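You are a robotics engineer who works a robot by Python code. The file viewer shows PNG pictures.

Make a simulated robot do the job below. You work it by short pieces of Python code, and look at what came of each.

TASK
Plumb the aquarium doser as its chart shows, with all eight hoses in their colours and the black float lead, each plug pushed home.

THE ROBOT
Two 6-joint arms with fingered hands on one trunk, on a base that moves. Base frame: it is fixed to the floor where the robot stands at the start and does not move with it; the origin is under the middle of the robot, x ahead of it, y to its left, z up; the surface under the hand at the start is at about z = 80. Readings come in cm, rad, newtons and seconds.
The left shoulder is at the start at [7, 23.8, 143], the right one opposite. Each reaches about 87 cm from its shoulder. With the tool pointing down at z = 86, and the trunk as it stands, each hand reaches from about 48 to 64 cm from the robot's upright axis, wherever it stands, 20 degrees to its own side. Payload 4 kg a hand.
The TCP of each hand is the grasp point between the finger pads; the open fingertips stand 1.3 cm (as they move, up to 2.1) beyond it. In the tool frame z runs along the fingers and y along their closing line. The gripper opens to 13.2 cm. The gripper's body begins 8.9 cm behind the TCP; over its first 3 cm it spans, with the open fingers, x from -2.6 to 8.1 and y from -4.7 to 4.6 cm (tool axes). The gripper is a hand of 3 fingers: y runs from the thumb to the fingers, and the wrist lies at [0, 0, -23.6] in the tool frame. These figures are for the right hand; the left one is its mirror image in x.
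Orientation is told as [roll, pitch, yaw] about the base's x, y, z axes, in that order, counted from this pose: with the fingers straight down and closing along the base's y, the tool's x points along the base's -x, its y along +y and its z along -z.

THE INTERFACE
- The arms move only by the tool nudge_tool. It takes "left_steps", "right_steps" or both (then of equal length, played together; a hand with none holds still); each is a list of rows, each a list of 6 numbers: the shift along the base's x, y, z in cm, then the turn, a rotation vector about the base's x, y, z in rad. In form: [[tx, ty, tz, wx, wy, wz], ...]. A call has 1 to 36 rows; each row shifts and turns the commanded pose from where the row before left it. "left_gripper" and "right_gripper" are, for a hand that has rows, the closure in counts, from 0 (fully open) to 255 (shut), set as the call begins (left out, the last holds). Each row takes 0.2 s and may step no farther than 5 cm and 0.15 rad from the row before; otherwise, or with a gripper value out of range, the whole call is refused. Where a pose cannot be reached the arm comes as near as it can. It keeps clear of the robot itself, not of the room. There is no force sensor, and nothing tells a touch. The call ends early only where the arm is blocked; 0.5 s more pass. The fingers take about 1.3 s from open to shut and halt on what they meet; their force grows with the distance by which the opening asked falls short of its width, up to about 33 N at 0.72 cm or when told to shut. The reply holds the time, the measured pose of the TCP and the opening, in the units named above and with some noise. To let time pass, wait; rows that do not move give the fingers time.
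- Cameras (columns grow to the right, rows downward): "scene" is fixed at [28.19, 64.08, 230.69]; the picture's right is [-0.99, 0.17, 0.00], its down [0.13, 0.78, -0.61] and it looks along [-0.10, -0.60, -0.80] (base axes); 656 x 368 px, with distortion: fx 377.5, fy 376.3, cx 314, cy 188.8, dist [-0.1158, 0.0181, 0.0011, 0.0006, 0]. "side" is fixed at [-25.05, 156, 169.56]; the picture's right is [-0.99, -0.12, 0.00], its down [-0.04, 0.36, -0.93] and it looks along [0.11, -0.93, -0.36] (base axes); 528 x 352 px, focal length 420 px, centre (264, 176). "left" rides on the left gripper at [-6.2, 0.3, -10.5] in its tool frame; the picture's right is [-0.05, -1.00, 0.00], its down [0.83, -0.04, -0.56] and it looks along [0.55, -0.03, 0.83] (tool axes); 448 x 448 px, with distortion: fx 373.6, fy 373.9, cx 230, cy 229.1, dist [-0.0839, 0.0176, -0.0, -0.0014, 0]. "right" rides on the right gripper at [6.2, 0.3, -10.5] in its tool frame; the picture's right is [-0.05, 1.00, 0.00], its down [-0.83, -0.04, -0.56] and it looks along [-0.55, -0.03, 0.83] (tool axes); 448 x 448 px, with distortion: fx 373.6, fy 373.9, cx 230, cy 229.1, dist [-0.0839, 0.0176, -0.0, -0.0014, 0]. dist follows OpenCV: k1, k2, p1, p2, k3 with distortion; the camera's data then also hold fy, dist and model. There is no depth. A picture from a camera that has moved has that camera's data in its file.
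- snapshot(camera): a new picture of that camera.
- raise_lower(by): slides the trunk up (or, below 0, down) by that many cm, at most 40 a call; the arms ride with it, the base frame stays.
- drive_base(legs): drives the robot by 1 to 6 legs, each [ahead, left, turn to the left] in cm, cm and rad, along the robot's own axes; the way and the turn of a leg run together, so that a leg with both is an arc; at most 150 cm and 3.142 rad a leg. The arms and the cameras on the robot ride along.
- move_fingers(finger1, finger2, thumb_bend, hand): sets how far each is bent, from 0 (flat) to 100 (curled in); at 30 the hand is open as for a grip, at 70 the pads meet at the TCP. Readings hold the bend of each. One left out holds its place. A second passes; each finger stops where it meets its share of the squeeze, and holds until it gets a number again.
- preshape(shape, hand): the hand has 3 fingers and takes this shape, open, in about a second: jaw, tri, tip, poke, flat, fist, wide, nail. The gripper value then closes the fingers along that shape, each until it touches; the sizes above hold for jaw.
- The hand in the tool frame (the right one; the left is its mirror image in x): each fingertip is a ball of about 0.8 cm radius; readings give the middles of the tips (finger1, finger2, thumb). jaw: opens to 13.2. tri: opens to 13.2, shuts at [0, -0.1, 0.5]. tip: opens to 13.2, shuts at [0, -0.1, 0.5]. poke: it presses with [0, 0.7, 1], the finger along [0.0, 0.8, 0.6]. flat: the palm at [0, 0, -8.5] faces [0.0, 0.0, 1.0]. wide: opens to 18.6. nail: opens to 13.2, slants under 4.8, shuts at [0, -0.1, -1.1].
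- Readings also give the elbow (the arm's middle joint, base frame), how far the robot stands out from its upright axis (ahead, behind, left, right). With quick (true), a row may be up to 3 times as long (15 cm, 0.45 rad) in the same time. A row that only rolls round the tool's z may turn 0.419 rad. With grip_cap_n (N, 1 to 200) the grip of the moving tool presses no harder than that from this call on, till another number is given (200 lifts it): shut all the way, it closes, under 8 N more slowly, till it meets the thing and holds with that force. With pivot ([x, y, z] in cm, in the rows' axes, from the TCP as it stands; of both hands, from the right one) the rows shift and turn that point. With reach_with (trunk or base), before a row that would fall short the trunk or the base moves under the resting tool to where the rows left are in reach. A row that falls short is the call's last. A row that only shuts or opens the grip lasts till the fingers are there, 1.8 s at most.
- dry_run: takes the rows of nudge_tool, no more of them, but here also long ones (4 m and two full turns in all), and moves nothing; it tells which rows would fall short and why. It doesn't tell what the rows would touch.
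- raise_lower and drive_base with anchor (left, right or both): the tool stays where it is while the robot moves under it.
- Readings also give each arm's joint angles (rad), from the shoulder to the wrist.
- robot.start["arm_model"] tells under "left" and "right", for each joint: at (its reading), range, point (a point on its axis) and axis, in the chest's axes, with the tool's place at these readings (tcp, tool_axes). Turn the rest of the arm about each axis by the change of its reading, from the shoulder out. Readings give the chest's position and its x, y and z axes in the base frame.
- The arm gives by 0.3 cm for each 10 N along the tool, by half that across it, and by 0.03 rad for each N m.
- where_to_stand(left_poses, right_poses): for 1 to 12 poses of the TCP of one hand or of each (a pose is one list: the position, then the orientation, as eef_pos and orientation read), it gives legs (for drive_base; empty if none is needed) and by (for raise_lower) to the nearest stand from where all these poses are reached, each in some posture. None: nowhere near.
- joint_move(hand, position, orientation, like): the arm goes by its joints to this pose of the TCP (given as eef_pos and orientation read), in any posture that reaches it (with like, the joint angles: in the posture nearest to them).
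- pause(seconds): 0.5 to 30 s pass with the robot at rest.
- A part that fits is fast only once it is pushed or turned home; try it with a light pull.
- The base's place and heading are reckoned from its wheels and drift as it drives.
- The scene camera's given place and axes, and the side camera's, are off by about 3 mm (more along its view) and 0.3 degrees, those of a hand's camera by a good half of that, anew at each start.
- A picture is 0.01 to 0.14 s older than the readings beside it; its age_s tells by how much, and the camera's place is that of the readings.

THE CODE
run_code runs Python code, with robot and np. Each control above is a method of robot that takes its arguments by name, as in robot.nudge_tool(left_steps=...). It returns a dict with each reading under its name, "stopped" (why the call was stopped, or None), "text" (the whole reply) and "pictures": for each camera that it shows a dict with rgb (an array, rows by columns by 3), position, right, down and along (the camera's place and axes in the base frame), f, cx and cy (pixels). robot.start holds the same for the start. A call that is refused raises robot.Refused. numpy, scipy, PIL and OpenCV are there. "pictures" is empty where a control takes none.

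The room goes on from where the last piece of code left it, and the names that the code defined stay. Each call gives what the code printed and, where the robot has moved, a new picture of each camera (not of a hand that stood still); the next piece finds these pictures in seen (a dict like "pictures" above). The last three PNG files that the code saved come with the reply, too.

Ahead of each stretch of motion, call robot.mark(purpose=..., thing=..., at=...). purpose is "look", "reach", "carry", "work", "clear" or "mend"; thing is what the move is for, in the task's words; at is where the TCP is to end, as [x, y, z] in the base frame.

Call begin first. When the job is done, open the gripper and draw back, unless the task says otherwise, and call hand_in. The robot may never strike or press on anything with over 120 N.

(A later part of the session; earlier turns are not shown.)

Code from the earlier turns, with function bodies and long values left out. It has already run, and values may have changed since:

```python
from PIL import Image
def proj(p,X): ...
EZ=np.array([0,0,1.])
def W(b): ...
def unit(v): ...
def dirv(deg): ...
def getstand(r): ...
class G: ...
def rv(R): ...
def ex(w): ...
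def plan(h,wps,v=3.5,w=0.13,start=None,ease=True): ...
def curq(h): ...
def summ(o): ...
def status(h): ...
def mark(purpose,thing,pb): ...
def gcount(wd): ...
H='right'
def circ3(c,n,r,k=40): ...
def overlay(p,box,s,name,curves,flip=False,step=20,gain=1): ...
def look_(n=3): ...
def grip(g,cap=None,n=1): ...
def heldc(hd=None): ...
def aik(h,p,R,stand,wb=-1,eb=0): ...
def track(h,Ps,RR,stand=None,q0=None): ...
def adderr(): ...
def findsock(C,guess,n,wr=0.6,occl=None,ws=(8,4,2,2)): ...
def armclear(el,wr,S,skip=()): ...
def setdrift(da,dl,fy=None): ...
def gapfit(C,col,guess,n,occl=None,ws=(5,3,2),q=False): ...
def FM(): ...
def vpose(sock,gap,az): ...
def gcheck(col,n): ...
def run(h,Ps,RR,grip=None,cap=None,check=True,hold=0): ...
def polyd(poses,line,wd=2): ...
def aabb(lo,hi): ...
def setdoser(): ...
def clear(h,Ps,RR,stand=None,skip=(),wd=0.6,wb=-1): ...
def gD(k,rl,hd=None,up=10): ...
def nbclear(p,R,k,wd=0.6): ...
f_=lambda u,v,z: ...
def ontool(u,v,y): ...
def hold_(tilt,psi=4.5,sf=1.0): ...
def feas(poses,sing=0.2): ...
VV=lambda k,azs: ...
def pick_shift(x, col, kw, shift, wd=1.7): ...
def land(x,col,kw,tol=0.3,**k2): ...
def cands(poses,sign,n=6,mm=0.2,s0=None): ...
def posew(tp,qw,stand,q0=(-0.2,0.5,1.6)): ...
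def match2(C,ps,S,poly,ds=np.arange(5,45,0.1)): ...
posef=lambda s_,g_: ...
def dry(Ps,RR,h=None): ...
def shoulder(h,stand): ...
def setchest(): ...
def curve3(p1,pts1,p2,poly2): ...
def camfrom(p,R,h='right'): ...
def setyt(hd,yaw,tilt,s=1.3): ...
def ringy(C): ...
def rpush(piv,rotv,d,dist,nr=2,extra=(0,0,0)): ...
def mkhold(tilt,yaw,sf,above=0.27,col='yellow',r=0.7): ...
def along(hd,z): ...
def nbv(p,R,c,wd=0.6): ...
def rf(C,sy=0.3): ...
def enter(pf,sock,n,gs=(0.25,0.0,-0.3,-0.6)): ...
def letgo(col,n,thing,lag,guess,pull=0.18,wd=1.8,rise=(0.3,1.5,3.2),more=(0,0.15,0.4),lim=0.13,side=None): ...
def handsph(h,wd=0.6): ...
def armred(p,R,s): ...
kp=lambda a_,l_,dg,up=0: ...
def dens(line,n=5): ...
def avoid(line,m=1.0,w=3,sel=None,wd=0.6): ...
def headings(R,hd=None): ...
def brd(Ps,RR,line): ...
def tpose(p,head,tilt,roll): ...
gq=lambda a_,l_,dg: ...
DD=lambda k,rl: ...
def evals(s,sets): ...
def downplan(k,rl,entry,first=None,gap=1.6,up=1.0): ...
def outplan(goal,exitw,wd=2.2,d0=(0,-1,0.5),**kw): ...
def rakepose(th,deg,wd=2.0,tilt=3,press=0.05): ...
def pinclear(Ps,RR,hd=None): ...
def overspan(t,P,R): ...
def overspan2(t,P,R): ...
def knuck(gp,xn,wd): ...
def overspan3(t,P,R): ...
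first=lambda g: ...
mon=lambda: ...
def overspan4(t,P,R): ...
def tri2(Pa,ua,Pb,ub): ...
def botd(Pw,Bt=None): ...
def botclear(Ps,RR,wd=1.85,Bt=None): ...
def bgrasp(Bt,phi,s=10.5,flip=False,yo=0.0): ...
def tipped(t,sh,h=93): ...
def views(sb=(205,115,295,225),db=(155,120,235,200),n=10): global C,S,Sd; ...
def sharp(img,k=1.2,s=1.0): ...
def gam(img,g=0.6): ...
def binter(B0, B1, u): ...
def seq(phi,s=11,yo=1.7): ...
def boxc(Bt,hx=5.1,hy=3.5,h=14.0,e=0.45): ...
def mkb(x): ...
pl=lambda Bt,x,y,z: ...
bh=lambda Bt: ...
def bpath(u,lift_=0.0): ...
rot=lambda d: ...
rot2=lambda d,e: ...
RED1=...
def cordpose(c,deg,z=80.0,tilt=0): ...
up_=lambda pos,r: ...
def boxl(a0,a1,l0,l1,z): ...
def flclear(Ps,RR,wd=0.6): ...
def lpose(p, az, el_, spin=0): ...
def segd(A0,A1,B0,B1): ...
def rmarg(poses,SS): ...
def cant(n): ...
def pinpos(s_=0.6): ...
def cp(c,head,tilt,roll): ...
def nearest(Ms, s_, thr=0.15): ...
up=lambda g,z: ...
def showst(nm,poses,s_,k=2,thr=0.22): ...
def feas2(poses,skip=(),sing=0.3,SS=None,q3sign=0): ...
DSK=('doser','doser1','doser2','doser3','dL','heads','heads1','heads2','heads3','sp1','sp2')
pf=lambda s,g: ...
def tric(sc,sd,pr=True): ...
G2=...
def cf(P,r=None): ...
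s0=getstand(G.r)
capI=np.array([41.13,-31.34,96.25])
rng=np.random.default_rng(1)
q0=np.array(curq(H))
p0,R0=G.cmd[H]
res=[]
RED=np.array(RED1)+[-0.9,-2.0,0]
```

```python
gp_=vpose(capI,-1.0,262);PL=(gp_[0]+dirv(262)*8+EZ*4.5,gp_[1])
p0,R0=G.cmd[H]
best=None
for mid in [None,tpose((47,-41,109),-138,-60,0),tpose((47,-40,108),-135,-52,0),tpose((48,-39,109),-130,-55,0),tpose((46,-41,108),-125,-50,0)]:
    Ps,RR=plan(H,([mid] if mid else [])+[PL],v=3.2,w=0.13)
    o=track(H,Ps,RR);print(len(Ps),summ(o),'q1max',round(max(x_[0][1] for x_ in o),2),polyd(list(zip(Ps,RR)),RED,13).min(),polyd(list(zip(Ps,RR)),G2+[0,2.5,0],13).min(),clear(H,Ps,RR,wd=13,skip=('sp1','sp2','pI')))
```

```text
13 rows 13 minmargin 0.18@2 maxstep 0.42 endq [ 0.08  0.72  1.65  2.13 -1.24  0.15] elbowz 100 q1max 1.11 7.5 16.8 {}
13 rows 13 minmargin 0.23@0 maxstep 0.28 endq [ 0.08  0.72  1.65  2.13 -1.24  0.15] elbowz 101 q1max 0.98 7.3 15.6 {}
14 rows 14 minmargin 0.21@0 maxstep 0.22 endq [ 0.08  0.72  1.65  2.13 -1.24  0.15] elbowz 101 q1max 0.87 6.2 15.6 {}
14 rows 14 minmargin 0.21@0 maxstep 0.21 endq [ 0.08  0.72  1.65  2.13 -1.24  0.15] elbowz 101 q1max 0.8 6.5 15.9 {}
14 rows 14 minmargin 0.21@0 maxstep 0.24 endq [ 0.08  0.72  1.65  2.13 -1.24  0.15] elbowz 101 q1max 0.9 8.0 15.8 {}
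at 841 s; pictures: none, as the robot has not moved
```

```python
Ps,RR=plan(H,[tpose((47,-40,108),-135,-52,0),PL],v=3.2,w=0.13)
assert dry(Ps,RR)
mark('look','red hose plug in IRON bottle',PL[0])
run(H,Ps,RR);status(H);adderr()
C=look_(24)
x_,y_=gapfit(C,'red',capI,EZ,occl=None,q=True,ws=(12,6,3));x_,y_=gapfit(C,'red',x_[:3],EZ,occl=None,ws=(3,2,1.5))
c=proj(C,W(x_[:3])).round();box=np.array((c[0]-35,c[1]-70,c[0]+35,c[1]+25))
g=x_[:3];cs=[proj(C,circ3(W(g),W(EZ),x_[3])),proj(C,circ3(W(g),W(EZ),0.69)),proj(C,circ3(W(g+EZ*2.64),W(EZ),0.69))]
Image.fromarray(np.hstack([overlay(C,box,9,None,[],gain=1.1,step=10),overlay(C,box,9,None,cs,gain=1.1,step=10)])).save('a.png')
overlay(C,np.array((0,0,448,448)),2.3,'b.png',[],gain=1.1,step=40);
```

```text
t=844.3 right [ 39.94 -38.51 102.9 ] err [-0.25 -0.07  0.03] [0.011, 0.001, 0.008] w 13.08 q [ 0.08  0.71  1.64  2.13 -1.26  0.14] tips [[1.25, 7.43, 0.6], [-1.22, 7.38, 0.47], [0.01, -7.49, 0.44]]
ring [ 41.5  -31.48  96.25   0.99] gap 0.249 lat 0.004 r 0.667 yaw -2.9 rms 0.15
at 844 s; pictures: scene, right, side, a.png, b.png
```

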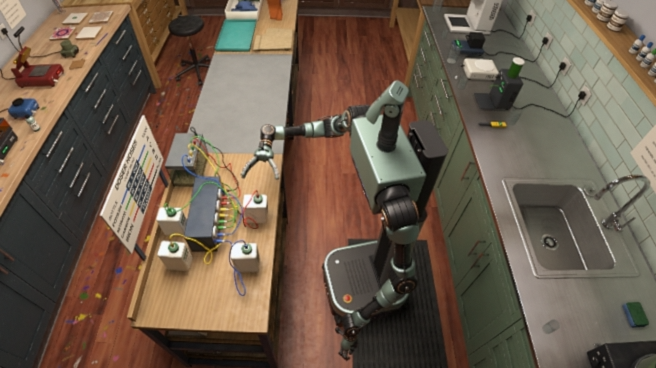

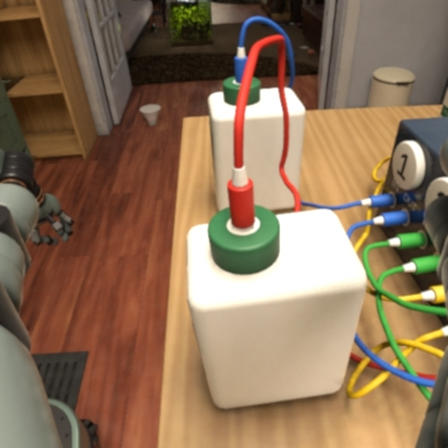

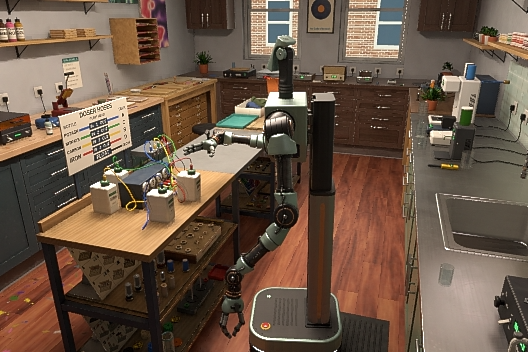

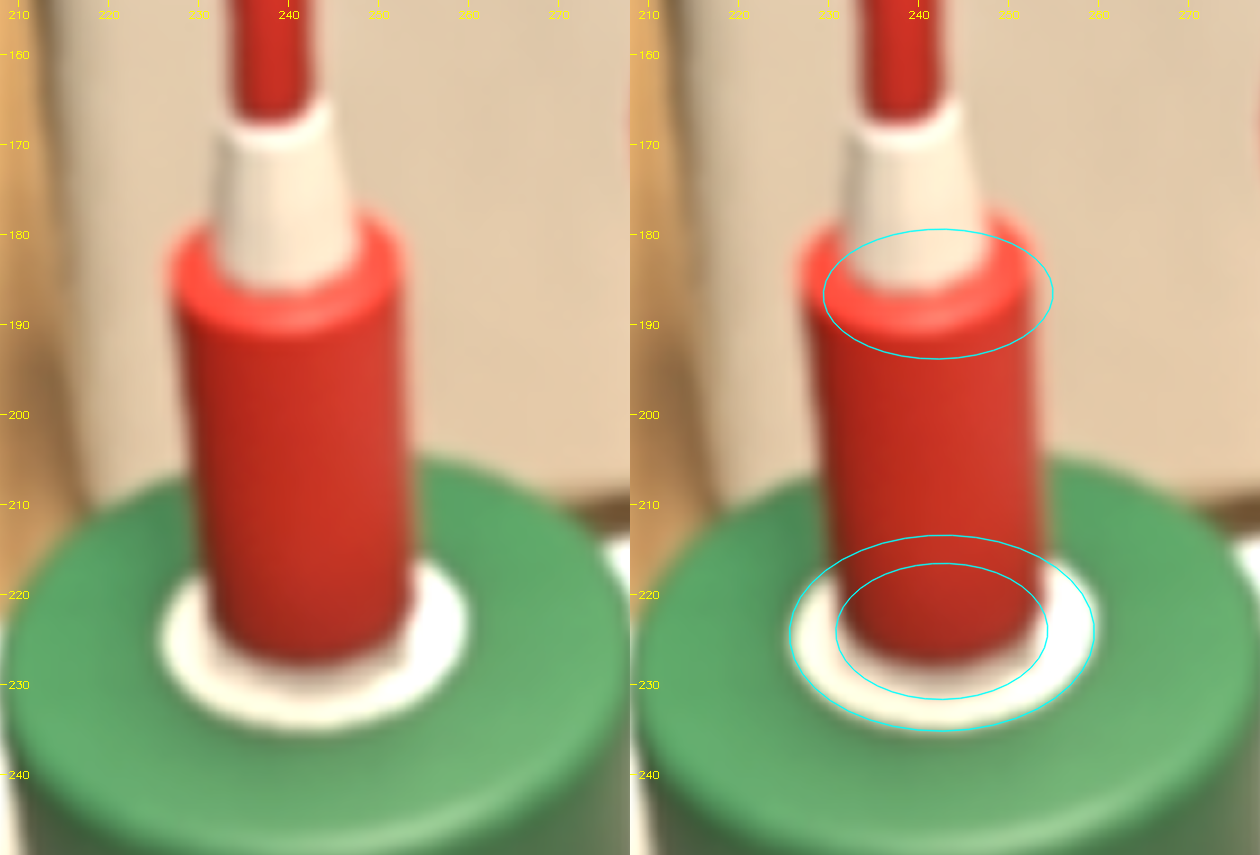

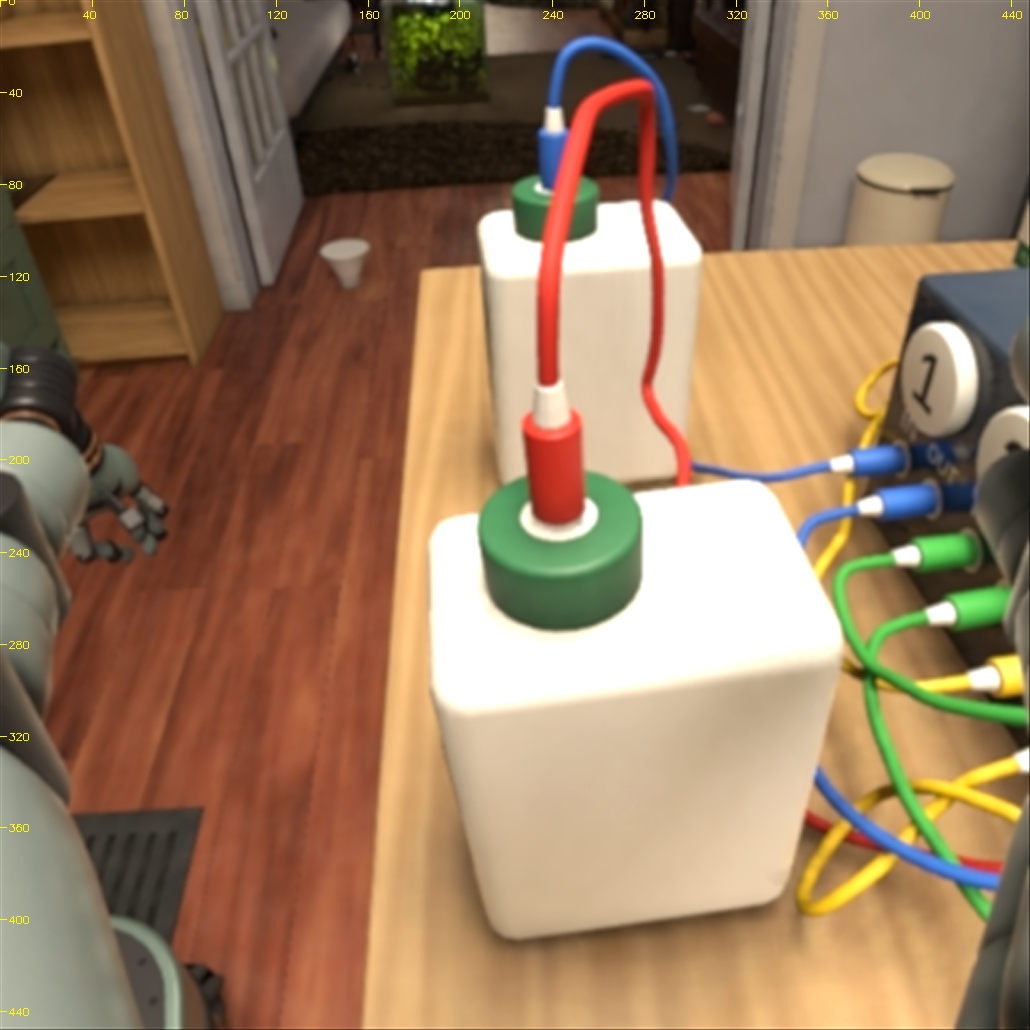

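```python
Cside=C
sockI,E=findsock(C,x_[:3],EZ,wr=0.0,occl=lambda uv:uv[:,1]>222,ws=(3,2));print(sockI)
G.hold=dict(sh=np.array([-2.22,-0.15,-0.58]),d=unit([-0.993,-0.04,0.11]),n=unit([-0.11,0,-0.993]),r=0.7,pin=1.0,col='red',L=2.64)
AZ=262;sock=np.r_[x_[:2],96.25]
gI=pf(sock,-1.0+0.22)
pre=(gI[0]-gI[1][:,2]*3.0+EZ*0.5,gI[1])
Ps,RR=plan(H,[pre],v=1.2);print(len(Ps),pre[0],dry(Ps,RR))
mark('mend','red hose plug in IRON bottle: press it home again',gI[0])
run(H,Ps,RR,grip=gcount(2.4),hold=2);status(H);adderr()
C=look_(12)
x_,y_=gapfit(C,'red',sock,EZ,occl=FM(),q=True,ws=(10,5,3));x_,y_=gapfit(C,'red',x_[:3],EZ,occl=FM(),ws=(3,2,1.5))
overlay(C,np.array((130,120,340,320)),4.5,'a.png',[proj(C,circ3(W(x_[:3]),W(EZ),x_[3]))],gain=1.1,step=20);
overlay(Cside,np.array((340,170,448,310)),7,'b.png',[],gain=1.5,step=10);
```

```text
ring [ 41.5  -31.48  96.25   0.99] by radius [ 41.46 -31.68  96.42] res 0.12 n 26
[ 41.5  -31.48  96.25]
7 [ 41.37 -33.6   99.43] True
t=846.6 right [ 41.17 -33.64  99.35] err [-0.21 -0.05 -0.08] [0.004, 0.005, 0.006] w 2.68 q [ 0.15  0.5   1.57  1.92 -1.3   0.13] tips [[1.24, 1.96, -1.08], [-1.18, 1.95, -1.09], [-0.03, -2.43, -1.23]]
ring [ 41.27 -31.37  96.25   0.99] gap 0.252 lat 0.002 r 0.679 yaw -3.1 rms 0.14
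at 847 s; pictures: scene, right, side, a.png, b.png
```

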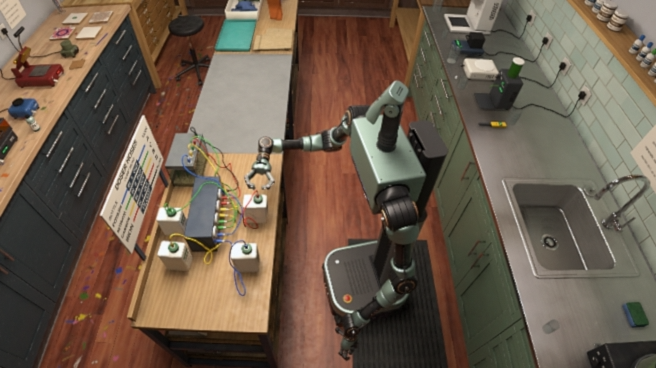

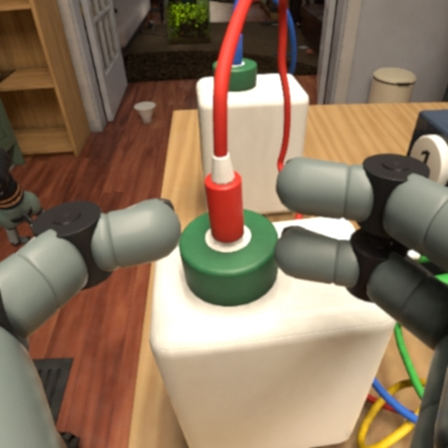

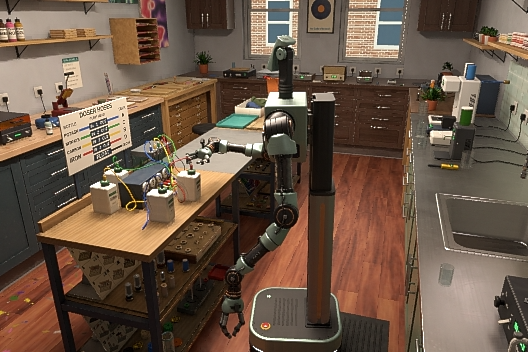

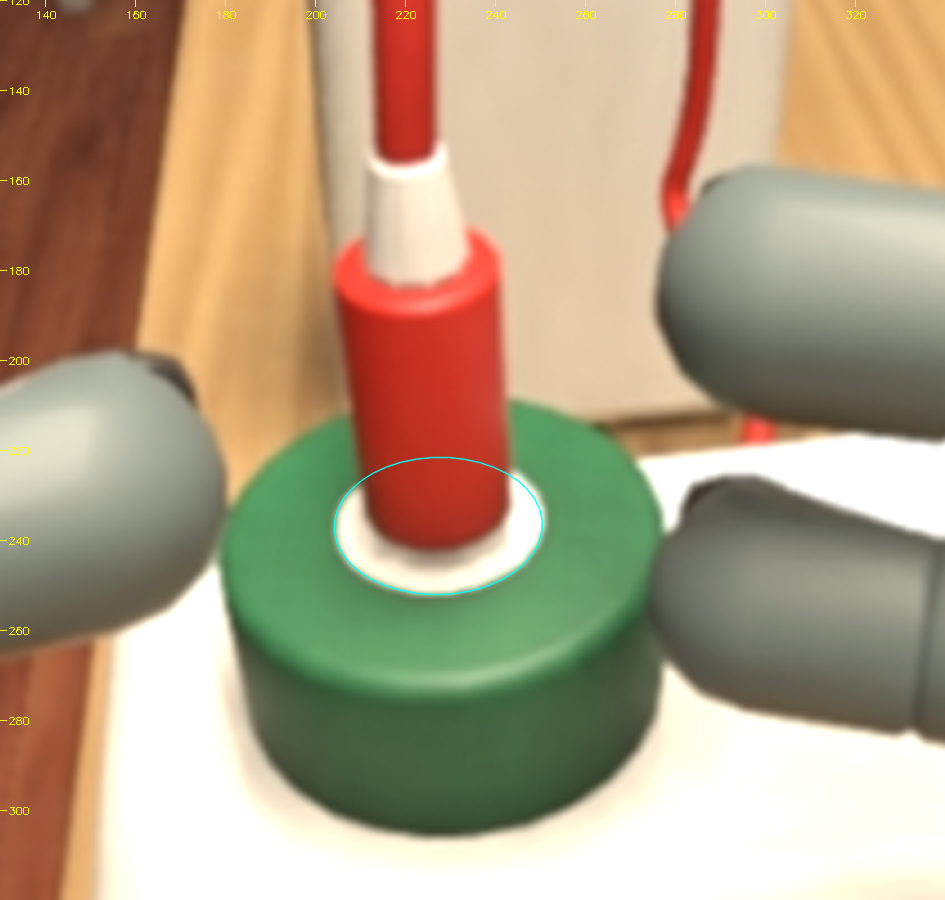

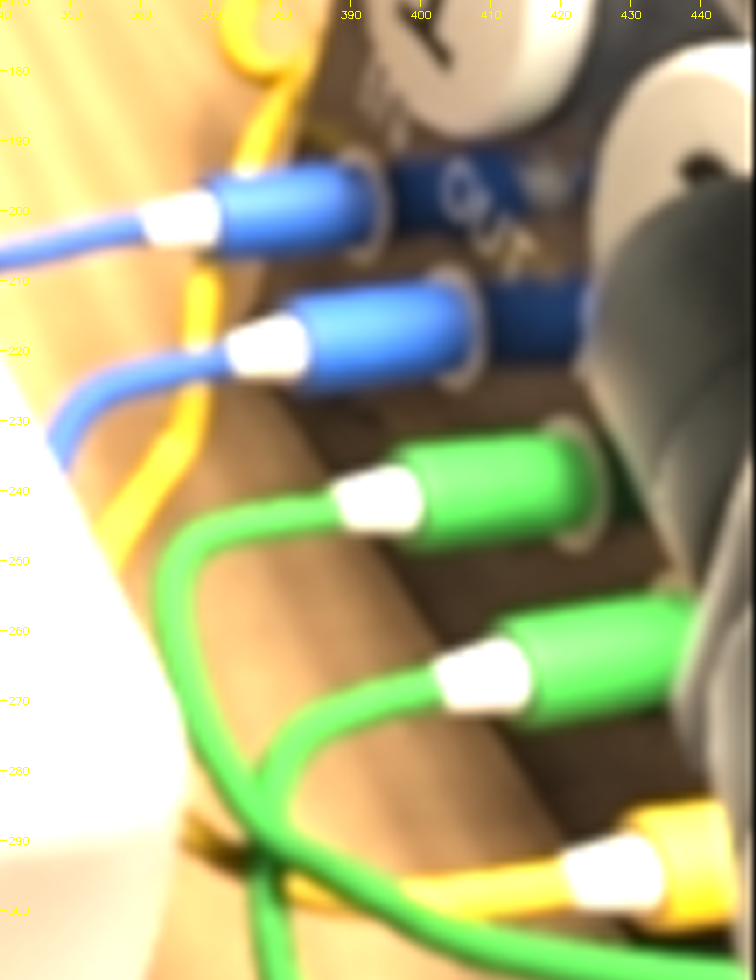

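```python
sock,E=findsock(C,x_[:3],EZ,wr=0.6,occl=lambda uv:uv[:,1]>233,ws=(3,2));print(sock)
gI=pf(sock+dirv(AZ-90)*0.05,-1.0+0.22)
print(dirv(AZ-90),gI[0])
Ps,RR=plan(H,[(gI[0]-gI[1][:,2]*1.0+EZ*0.05,gI[1]),gI],v=1.0);print(len(Ps),dry(Ps,RR))
run(H,Ps,RR,hold=1);status(H);adderr()
C=look_(12)
x_,y_=gapfit(C,'red',sock,EZ,occl=FM(),q=True,ws=(10,5,3));x_,y_=gapfit(C,'red',x_[:3],EZ,occl=FM(),ws=(3,2,1.5))
overlay(C,np.array((160,150,310,320)),6,'a.png',heldc()+[proj(C,circ3(W(x_[:3]),W(EZ),x_[3]))],gain=1.1,step=10);
```

```text
ring [ 41.27 -31.37  96.25   0.99] by radius [ 41.26 -31.47  96.34] res 0.23 n 27
[ 41.26 -31.43  96.3 ]
[-0.99  0.14  0.  ] [ 41.55 -30.58  98.69]
5 True
t=848.0 right [ 41.51 -30.56  98.88] err [-0.04  0.02  0.19] [-0.0, 0.003, 0.005] w 2.31 q [ 0.16  0.41  1.57  1.83 -1.3   0.15] tips [[1.24, 1.96, -1.08], [-1.18, 1.95, -1.09], [-0.02, -2.07, -1.14]]
ring [ 41.23 -31.57  96.3    0.98] gap 0.256 lat 0.003 r 0.689 yaw -3.3 rms 0.18
at 848 s; pictures: scene, right, side, a.png
```

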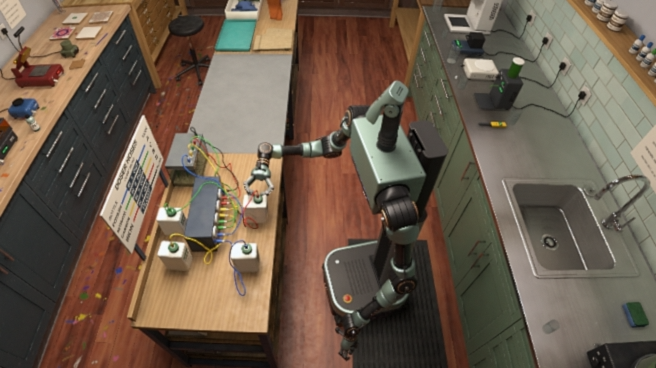

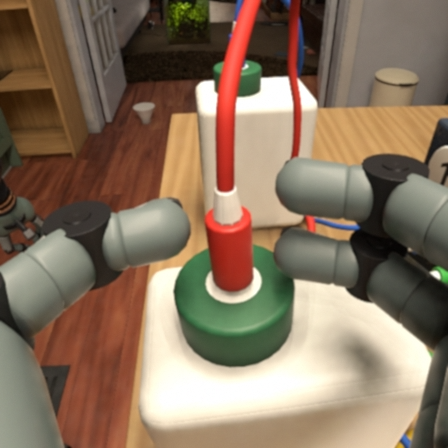

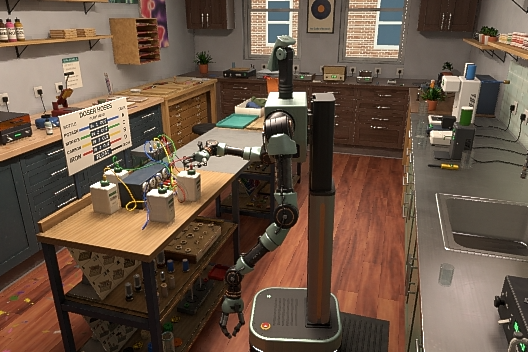

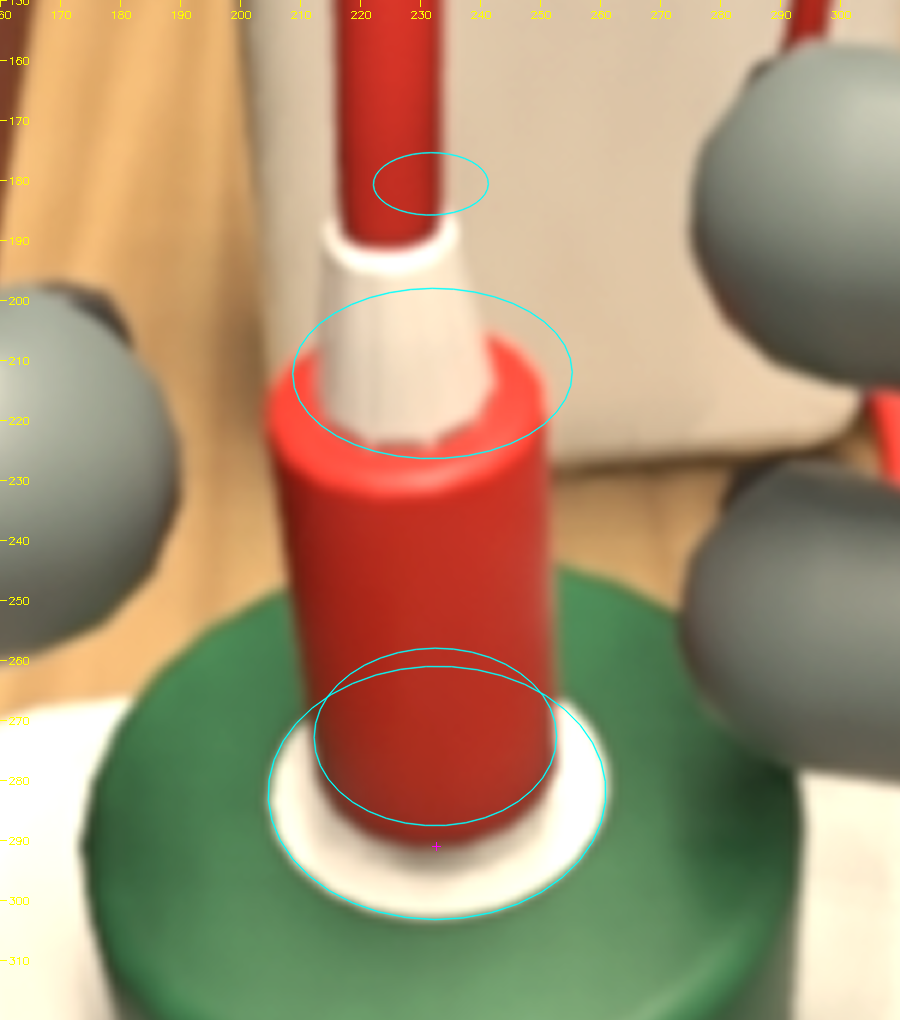

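```python
p,R=G.cmd[H];p2=p-R[:,2]*0.14-EZ*0.1+dirv(AZ-90)*0.04
run(H,np.array([p2]),np.array([R]),grip=255,cap=6,hold=0);grip(255,6);status(H)
C=look_(8);im1=overlay(C,np.array((160,150,310,320)),5,None,heldc(),gain=1.1,step=10)
grip(255,200);status(H)
C=look_(8);im2=overlay(C,np.array((160,150,310,320)),5,None,heldc(),gain=1.1,step=10)
Image.fromarray(np.hstack([im1,im2])).save('b.png')
C,x,y=gcheck('red',EZ)
```

```text
t=849.4 right [ 41.43 -30.73  98.53] err [-0.06 -0.02 -0.07] [0.005, 0.004, 0.005] w 0.68 q [ 0.16  0.41  1.57  1.83 -1.3   0.14] tips [[1.12, 0.62, -1.12], [-1.2, 1.19, -1.13], [0.05, -1.55, -1.25]]
t=849.4 right [ 41.43 -30.73  98.53] err [-0.06 -0.02 -0.07] [0.005, 0.004, 0.005] w 0.68 q [ 0.16  0.41  1.57  1.83 -1.3   0.14] tips [[1.12, 0.62, -1.12], [-1.2, 1.19, -1.13], [0.05, -1.55, -1.25]]
t=850.2 right [ 41.44 -30.73  98.53] err [-0.05 -0.02 -0.07] [0.003, 0.003, 0.006] w 0.55 q [ 0.16  0.41  1.57  1.83 -1.3   0.14] tips [[1.2, 0.81, -1.06], [-1.15, 1.12, -1.16], [-0.01, -1.47, -1.22]]
t=850.2 right [ 41.44 -30.73  98.53] err [-0.05 -0.02 -0.07] [0.003, 0.003, 0.006] w 0.55 q [ 0.16  0.41  1.57  1.83 -1.3   0.14] tips [[1.2, 0.81, -1.06], [-1.15, 1.12, -1.16], [-0.01, -1.47, -1.22]]
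refit2 [-0.15  0.03 -0.    3.56] dpitch 2.8 res 0.04 sh [-2.07 -0.11 -0.67]
tips s [3.27 0.92 2.12] above [0.19 0.43 0.42] yaw -1.3 tilt 3.6
ring [ 41.18 -31.81  96.57   0.95] gap 0.311 lat 0.003 r 0.685 yaw -3.4 rms 0.22
at 850 s; pictures: scene, right, side, b.png, a.png
```

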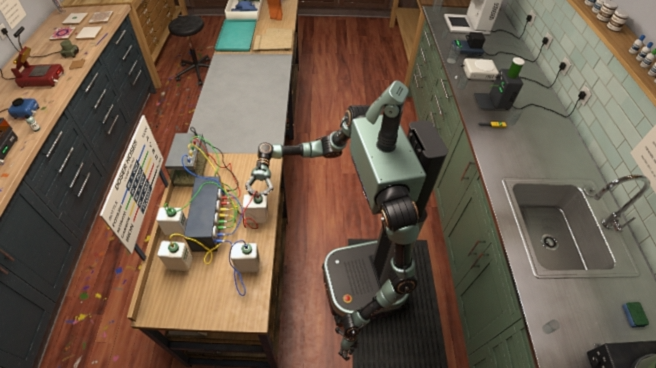

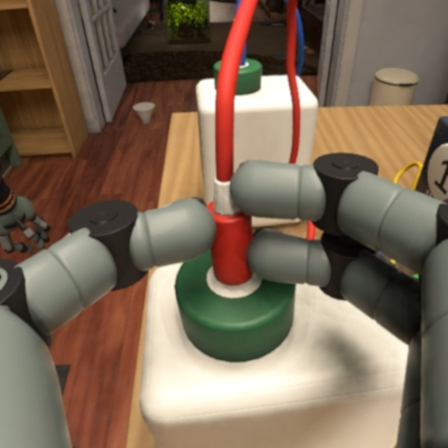

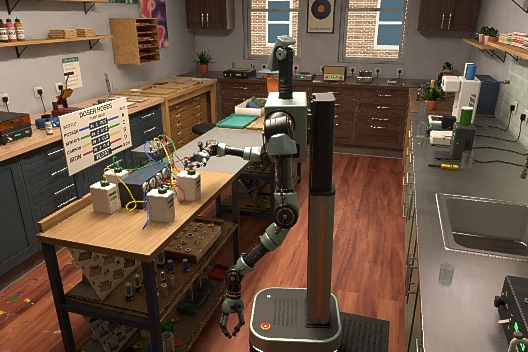

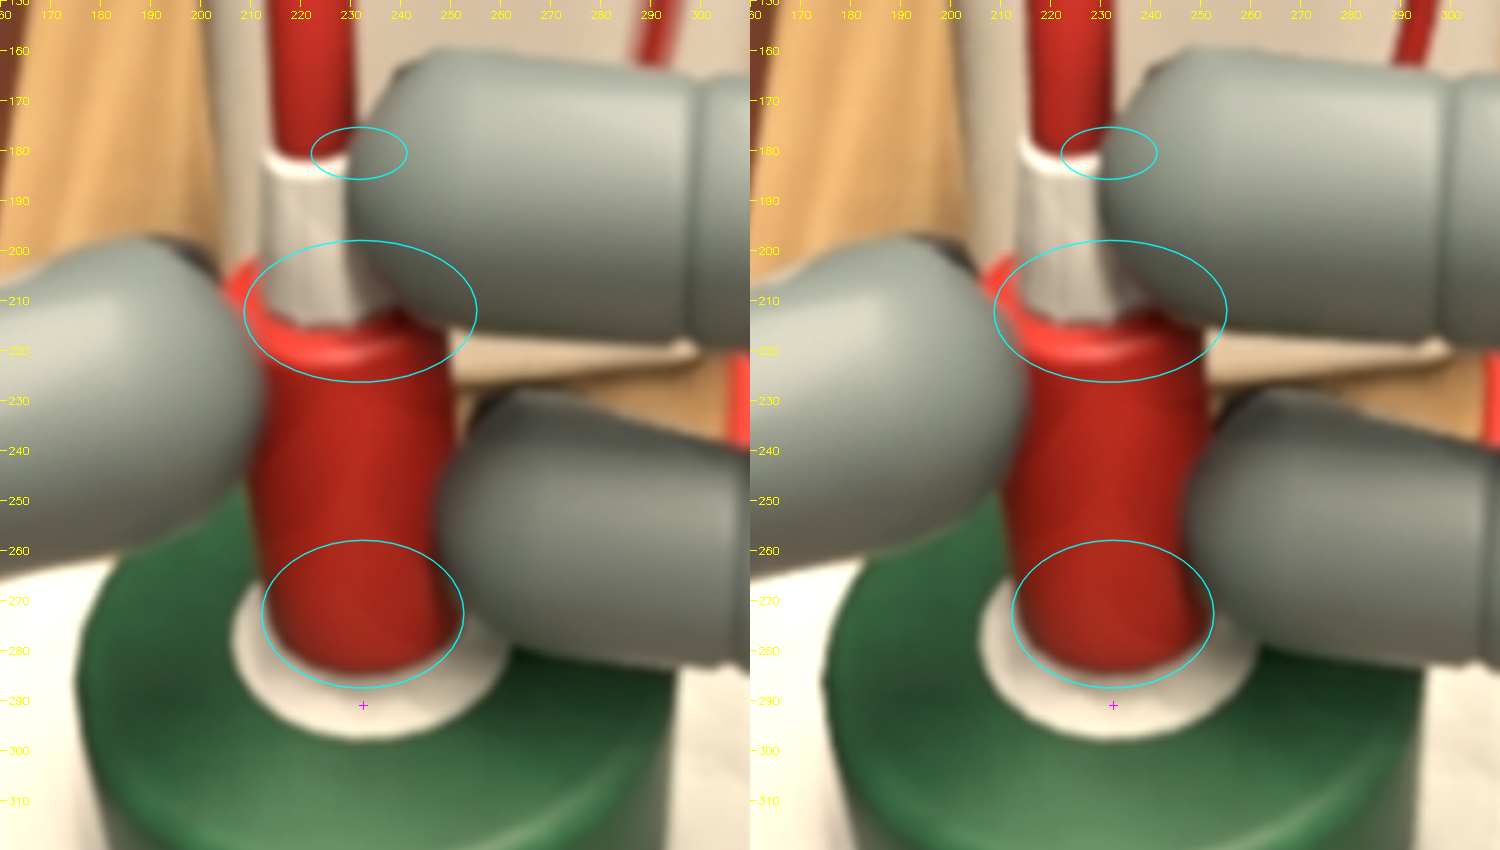

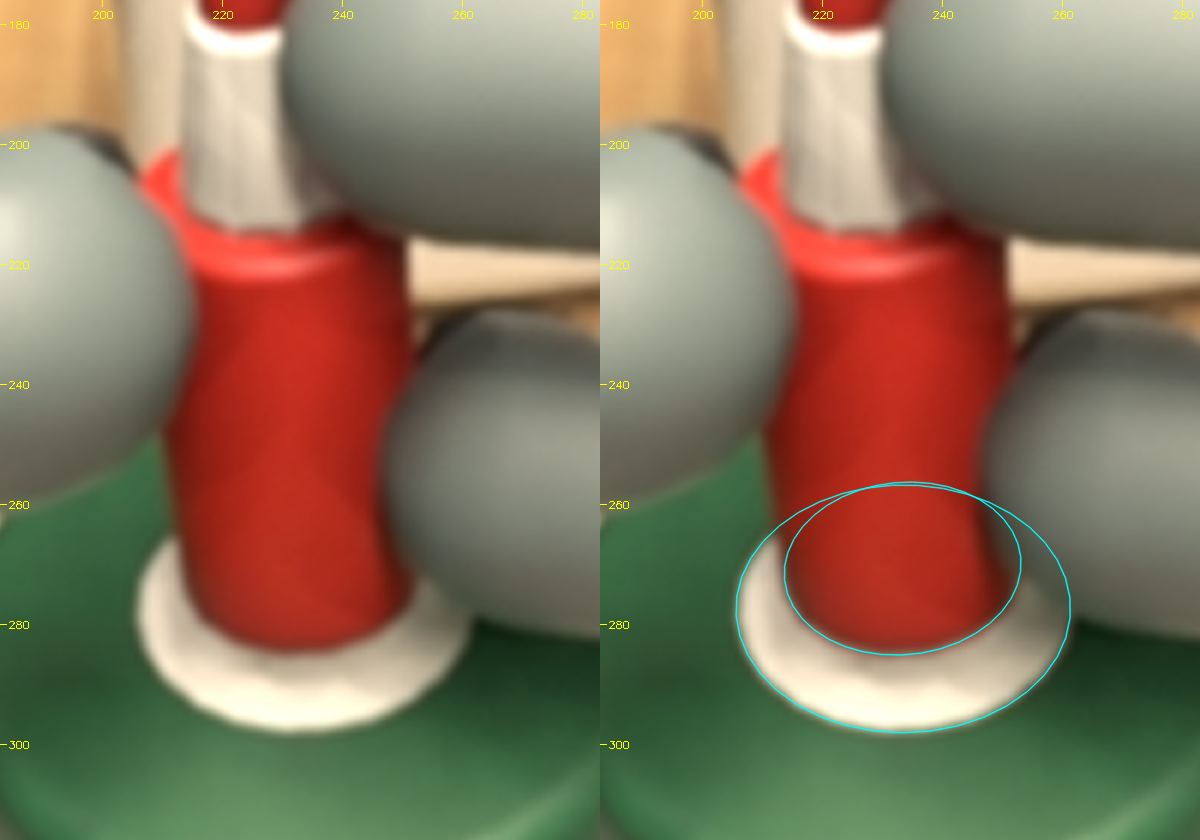

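```python
hd=dict(G.hold);hd['d']=unit(hd['d']+np.array([0,0.0,0.03]));G.hold=hd
print(cant(EZ),np.degrees(np.linalg.norm(cant(EZ))))
mark('mend','red hose plug in IRON bottle: press it home again',G.cmd[H][0]-EZ*0.3)
rpush(pinpos(0.6),cant(EZ),-EZ,0.65,nr=3)
C,x,y=gcheck('red',EZ)
```

```text
[ 0.03  0.06 -0.  ] 3.703569642292585
t=851.3 right [ 41.45 -30.79  98.51] err [-0.19 -0.01  0.55] [0.007, -0.008, 0.007] w 0.44 q [ 0.17  0.4   1.53  1.85 -1.32  0.16] tips [[1.16, 0.67, -1.09], [-1.23, 1.07, -1.0], [-0.01, -1.47, -1.22]]
refit2 [-0.07  0.01 -0.   -0.27] dpitch 1.7 res -0.01 sh [-2.   -0.1  -0.72]
tips s [3.16 0.76 2.04] above [0.17 0.23 0.38] yaw -1.0 tilt 3.6
ring [ 41.2  -31.68  95.99   0.96] gap 0.097 lat -0.039 r 0.688 yaw 0.4 rms 0.20
at 851 s; pictures: scene, right, side, a.png
```

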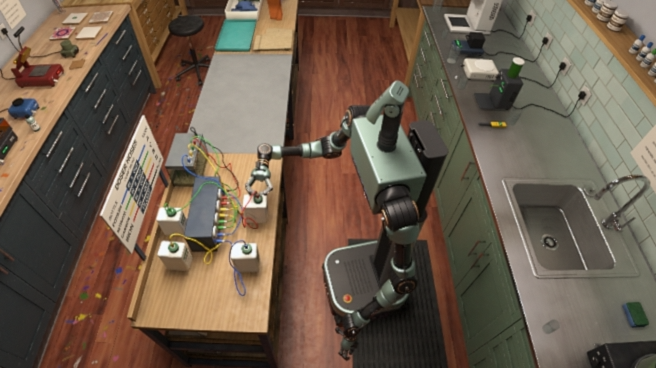

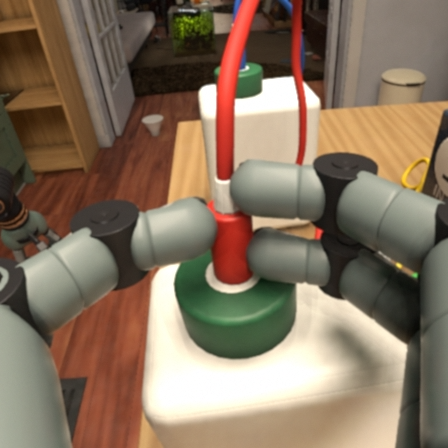

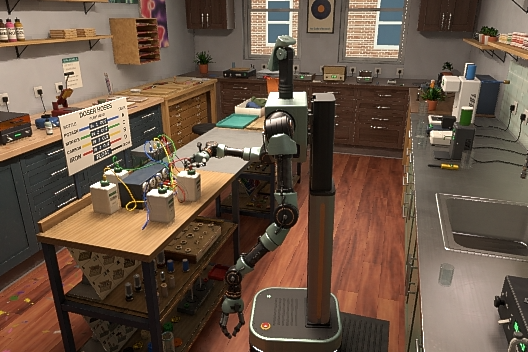

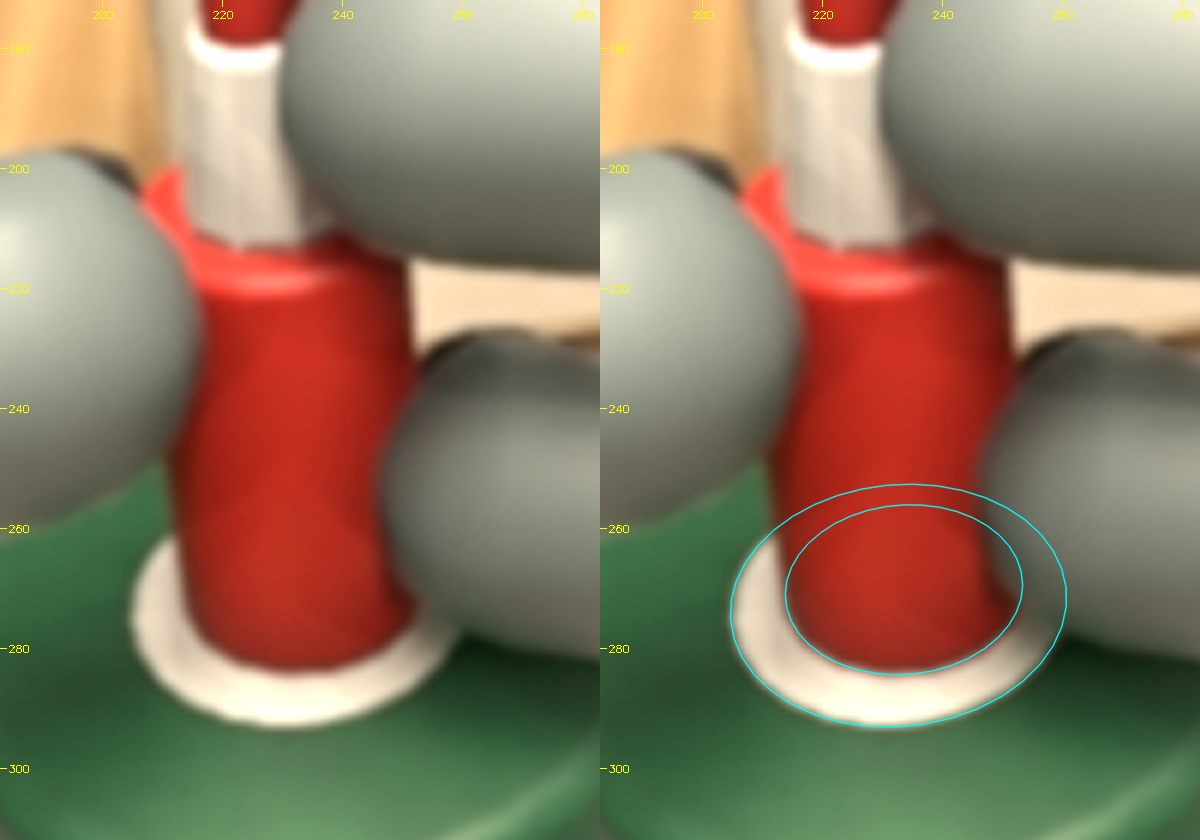

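```python
hd=dict(G.hold);hd['d']=unit(hd['d']+np.array([0,0.0,0.03]));G.hold=hd
print(cant(EZ))
rpush(pinpos(0.4),cant(EZ)*0.6,-EZ,0.33,extra=dirv(AZ-90)*0.04)
C,x,y=gcheck('red',EZ)
```

```text
[-0. -0.  0.]
t=852.4 right [ 41.39 -30.76  98.47] err [-0.2   0.02  0.84] [0.005, -0.006, 0.001] w 0.34 q [ 0.17  0.4   1.54  1.85 -1.31  0.16] tips [[1.19, 0.67, -1.04], [-1.23, 1.07, -1.0], [-0.02, -1.18, -1.19]]
refit2 [-0.06  0.04 -0.    0.94] dpitch 1.5 res 0.00 sh [-1.94 -0.06 -0.76]
tips s [3.11 0.68 1.97] above [0.07 0.19 0.3 ] yaw -1.9 tilt 3.8
ring [ 41.2  -31.73  95.73   0.95] gap 0.099 lat -0.032 r 0.689 yaw -0.4 rms 0.16
at 852 s; pictures: scene, side, a.png
```

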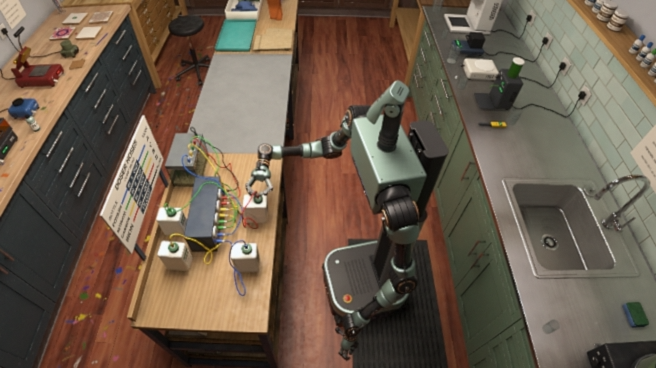

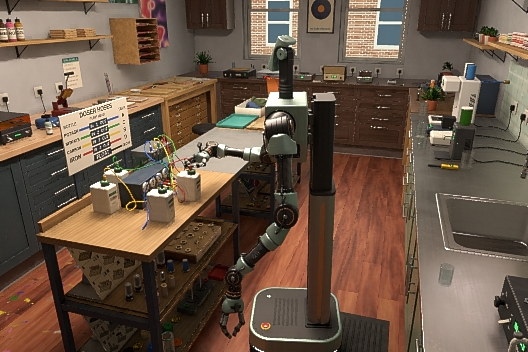

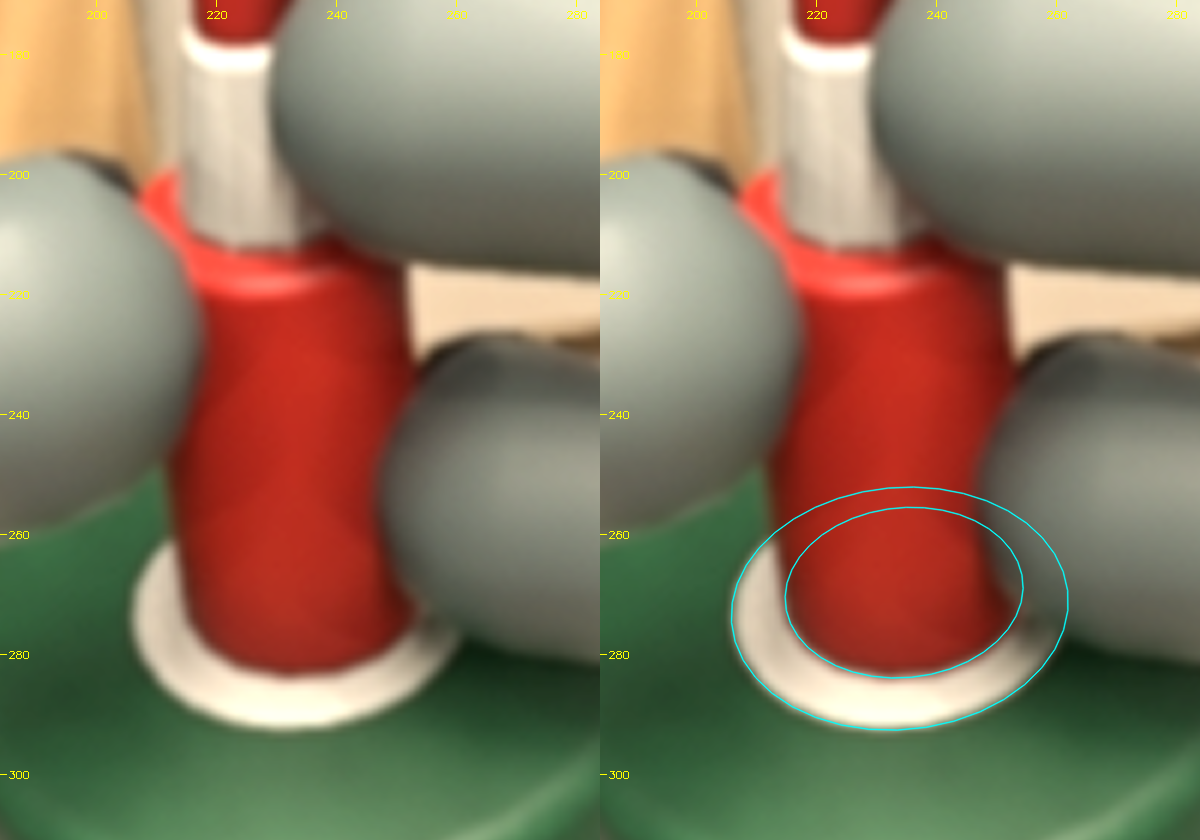

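```python
p,R=G.cmd[H]
G.hold=dict(sh=np.array([-2.33,-0.15,-0.62]),d=unit([-0.993,-0.04,0.115]),n=unit([-0.115,0,-0.993]),r=0.7,pin=1.0,col='red',L=2.64)
sock=np.array([41.23,-31.5,96.3]);gI=pf(sock,-1.0+0.09);print(p,gI[0])
run(H,np.array([p+EZ*0.45,p+EZ*0.75]),np.array([R,R]))
Rm=ex(rv(gI[1]@R.T)*0.5)@R
run(H,np.array([p+EZ*0.8,p+EZ*0.82,(p+EZ*0.82+gI[0])/2,gI[0]]),np.array([R,R,Rm,gI[1]]),grip=gcount(1.7),hold=1);status(H)
C=look_(12)
x_,y_=gapfit(C,'red',sock,EZ,occl=FM(),q=True,ws=(10,5,3));x_,y_=gapfit(C,'red',x_[:3],EZ,occl=FM(),ws=(3,2,1.5))
overlay(C,np.array((160,150,310,320)),6,'a.png',heldc()+[proj(C,circ3(W(x_[:3]),W(EZ),x_[3]))],gain=1.1,step=10);
```

```text
[ 41.59 -30.77  97.63] [ 41.54 -30.61  98.6 ]
t=855.3 right [ 41.46 -30.6   98.55] err [-0.07  0.01 -0.05] [0.002, 0.001, -0.003] w 1.75 q [ 0.16  0.41  1.58  1.82 -1.3   0.15] tips [[1.19, 1.59, -1.1], [-1.19, 1.67, -1.07], [-0.06, -1.65, -1.17]]
ring [ 41.25 -31.3   96.3    0.99] gap 0.081 lat -0.035 r 0.687 yaw -0.2 rms 0.17
at 855 s; pictures: scene, right, side, a.png
```

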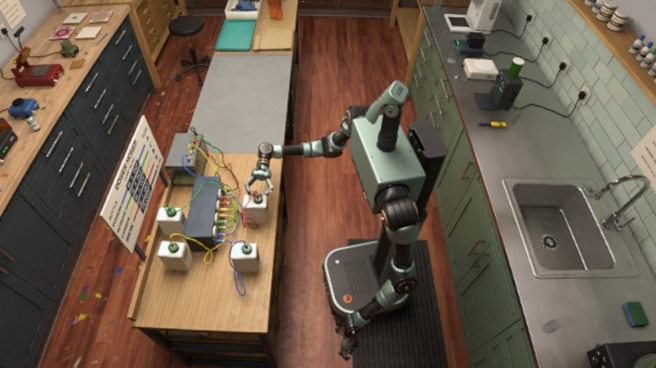

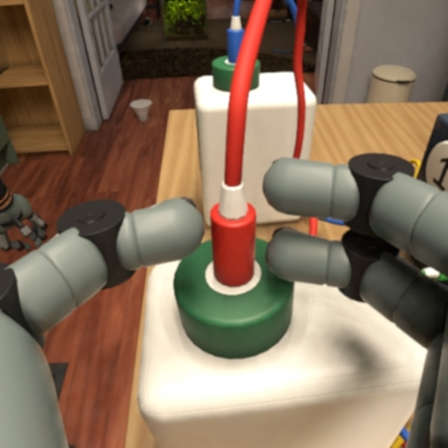

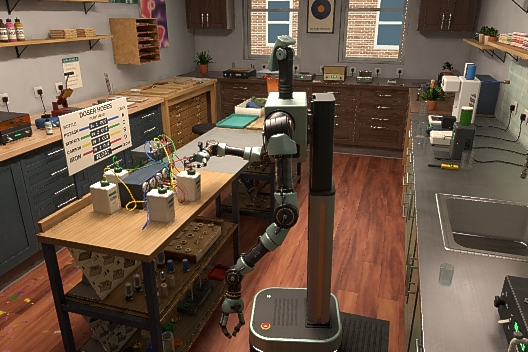

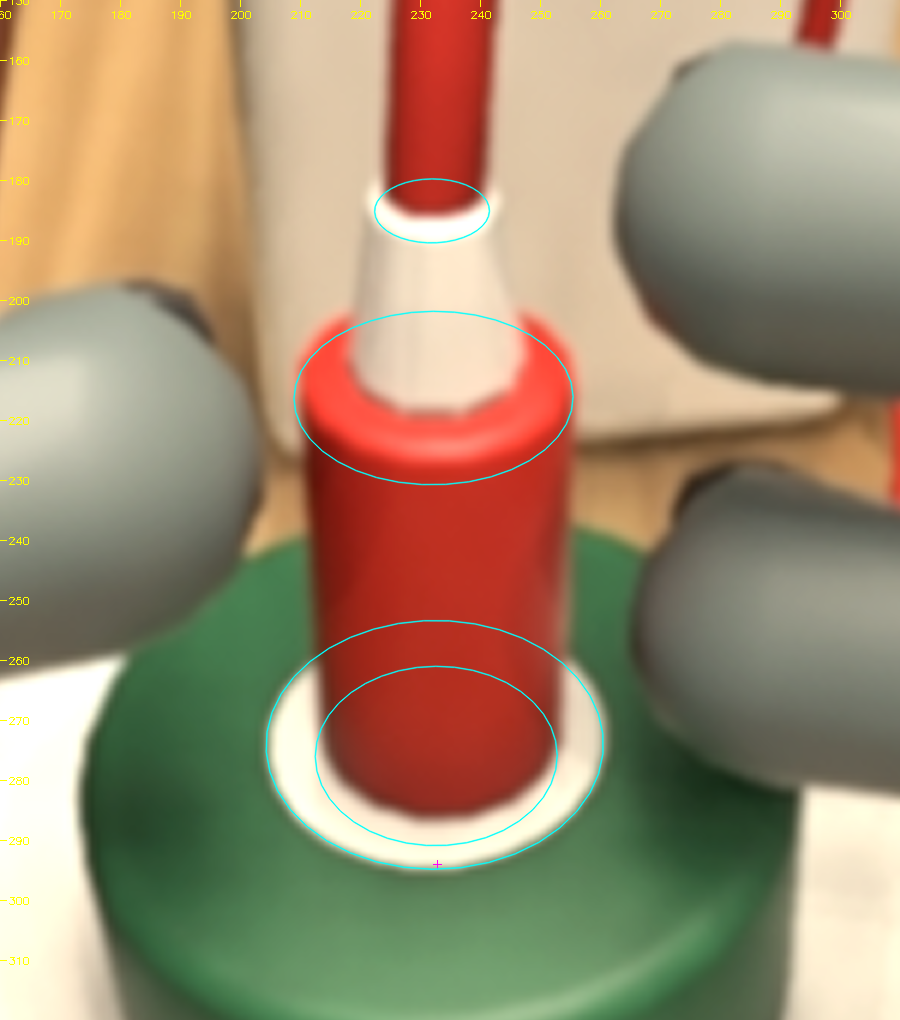

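```python
p,R=G.cmd[H];p2=p+EZ*0.2+R[:,2]*0.03
run(H,np.array([p2,p2]),np.array([R,R]));grip(255,6);grip(255,200)
C,x,y=gcheck('red',EZ)
```

```text
t=857.7 right [ 41.35 -30.61  98.86] err [-0.19 -0.03  0.06] [-0.0, 0.001, 0.001] w 0.46 q [ 0.16  0.41  1.59  1.82 -1.29  0.15] tips [[1.17, 0.51, -0.95], [-1.19, 1.12, -1.14], [-0.01, -1.5, -1.2]]
t=858.0 right [ 41.36 -30.61  98.86] err [-0.18 -0.03  0.06] [-0.001, 0.001, 0.001] w 0.45 q [ 0.16  0.41  1.59  1.82 -1.29  0.15] tips [[1.17, 0.51, -0.95], [-1.19, 1.12, -1.14], [-0.01, -1.5, -1.2]]
refit2 [ 0.05 -0.01 -0.    4.97] dpitch 1.6 res 0.04 sh [-2.38 -0.16 -0.66]
tips s [3.53 1.17 2.47] above [-0.02  0.38  0.34] yaw -2.7 tilt 5.0
ring [ 41.22 -31.53  96.46   0.97] gap 0.112 lat 0.005 r 0.685 yaw -4.9 rms 0.18
at 858 s; pictures: scene, right, side, a.png
```

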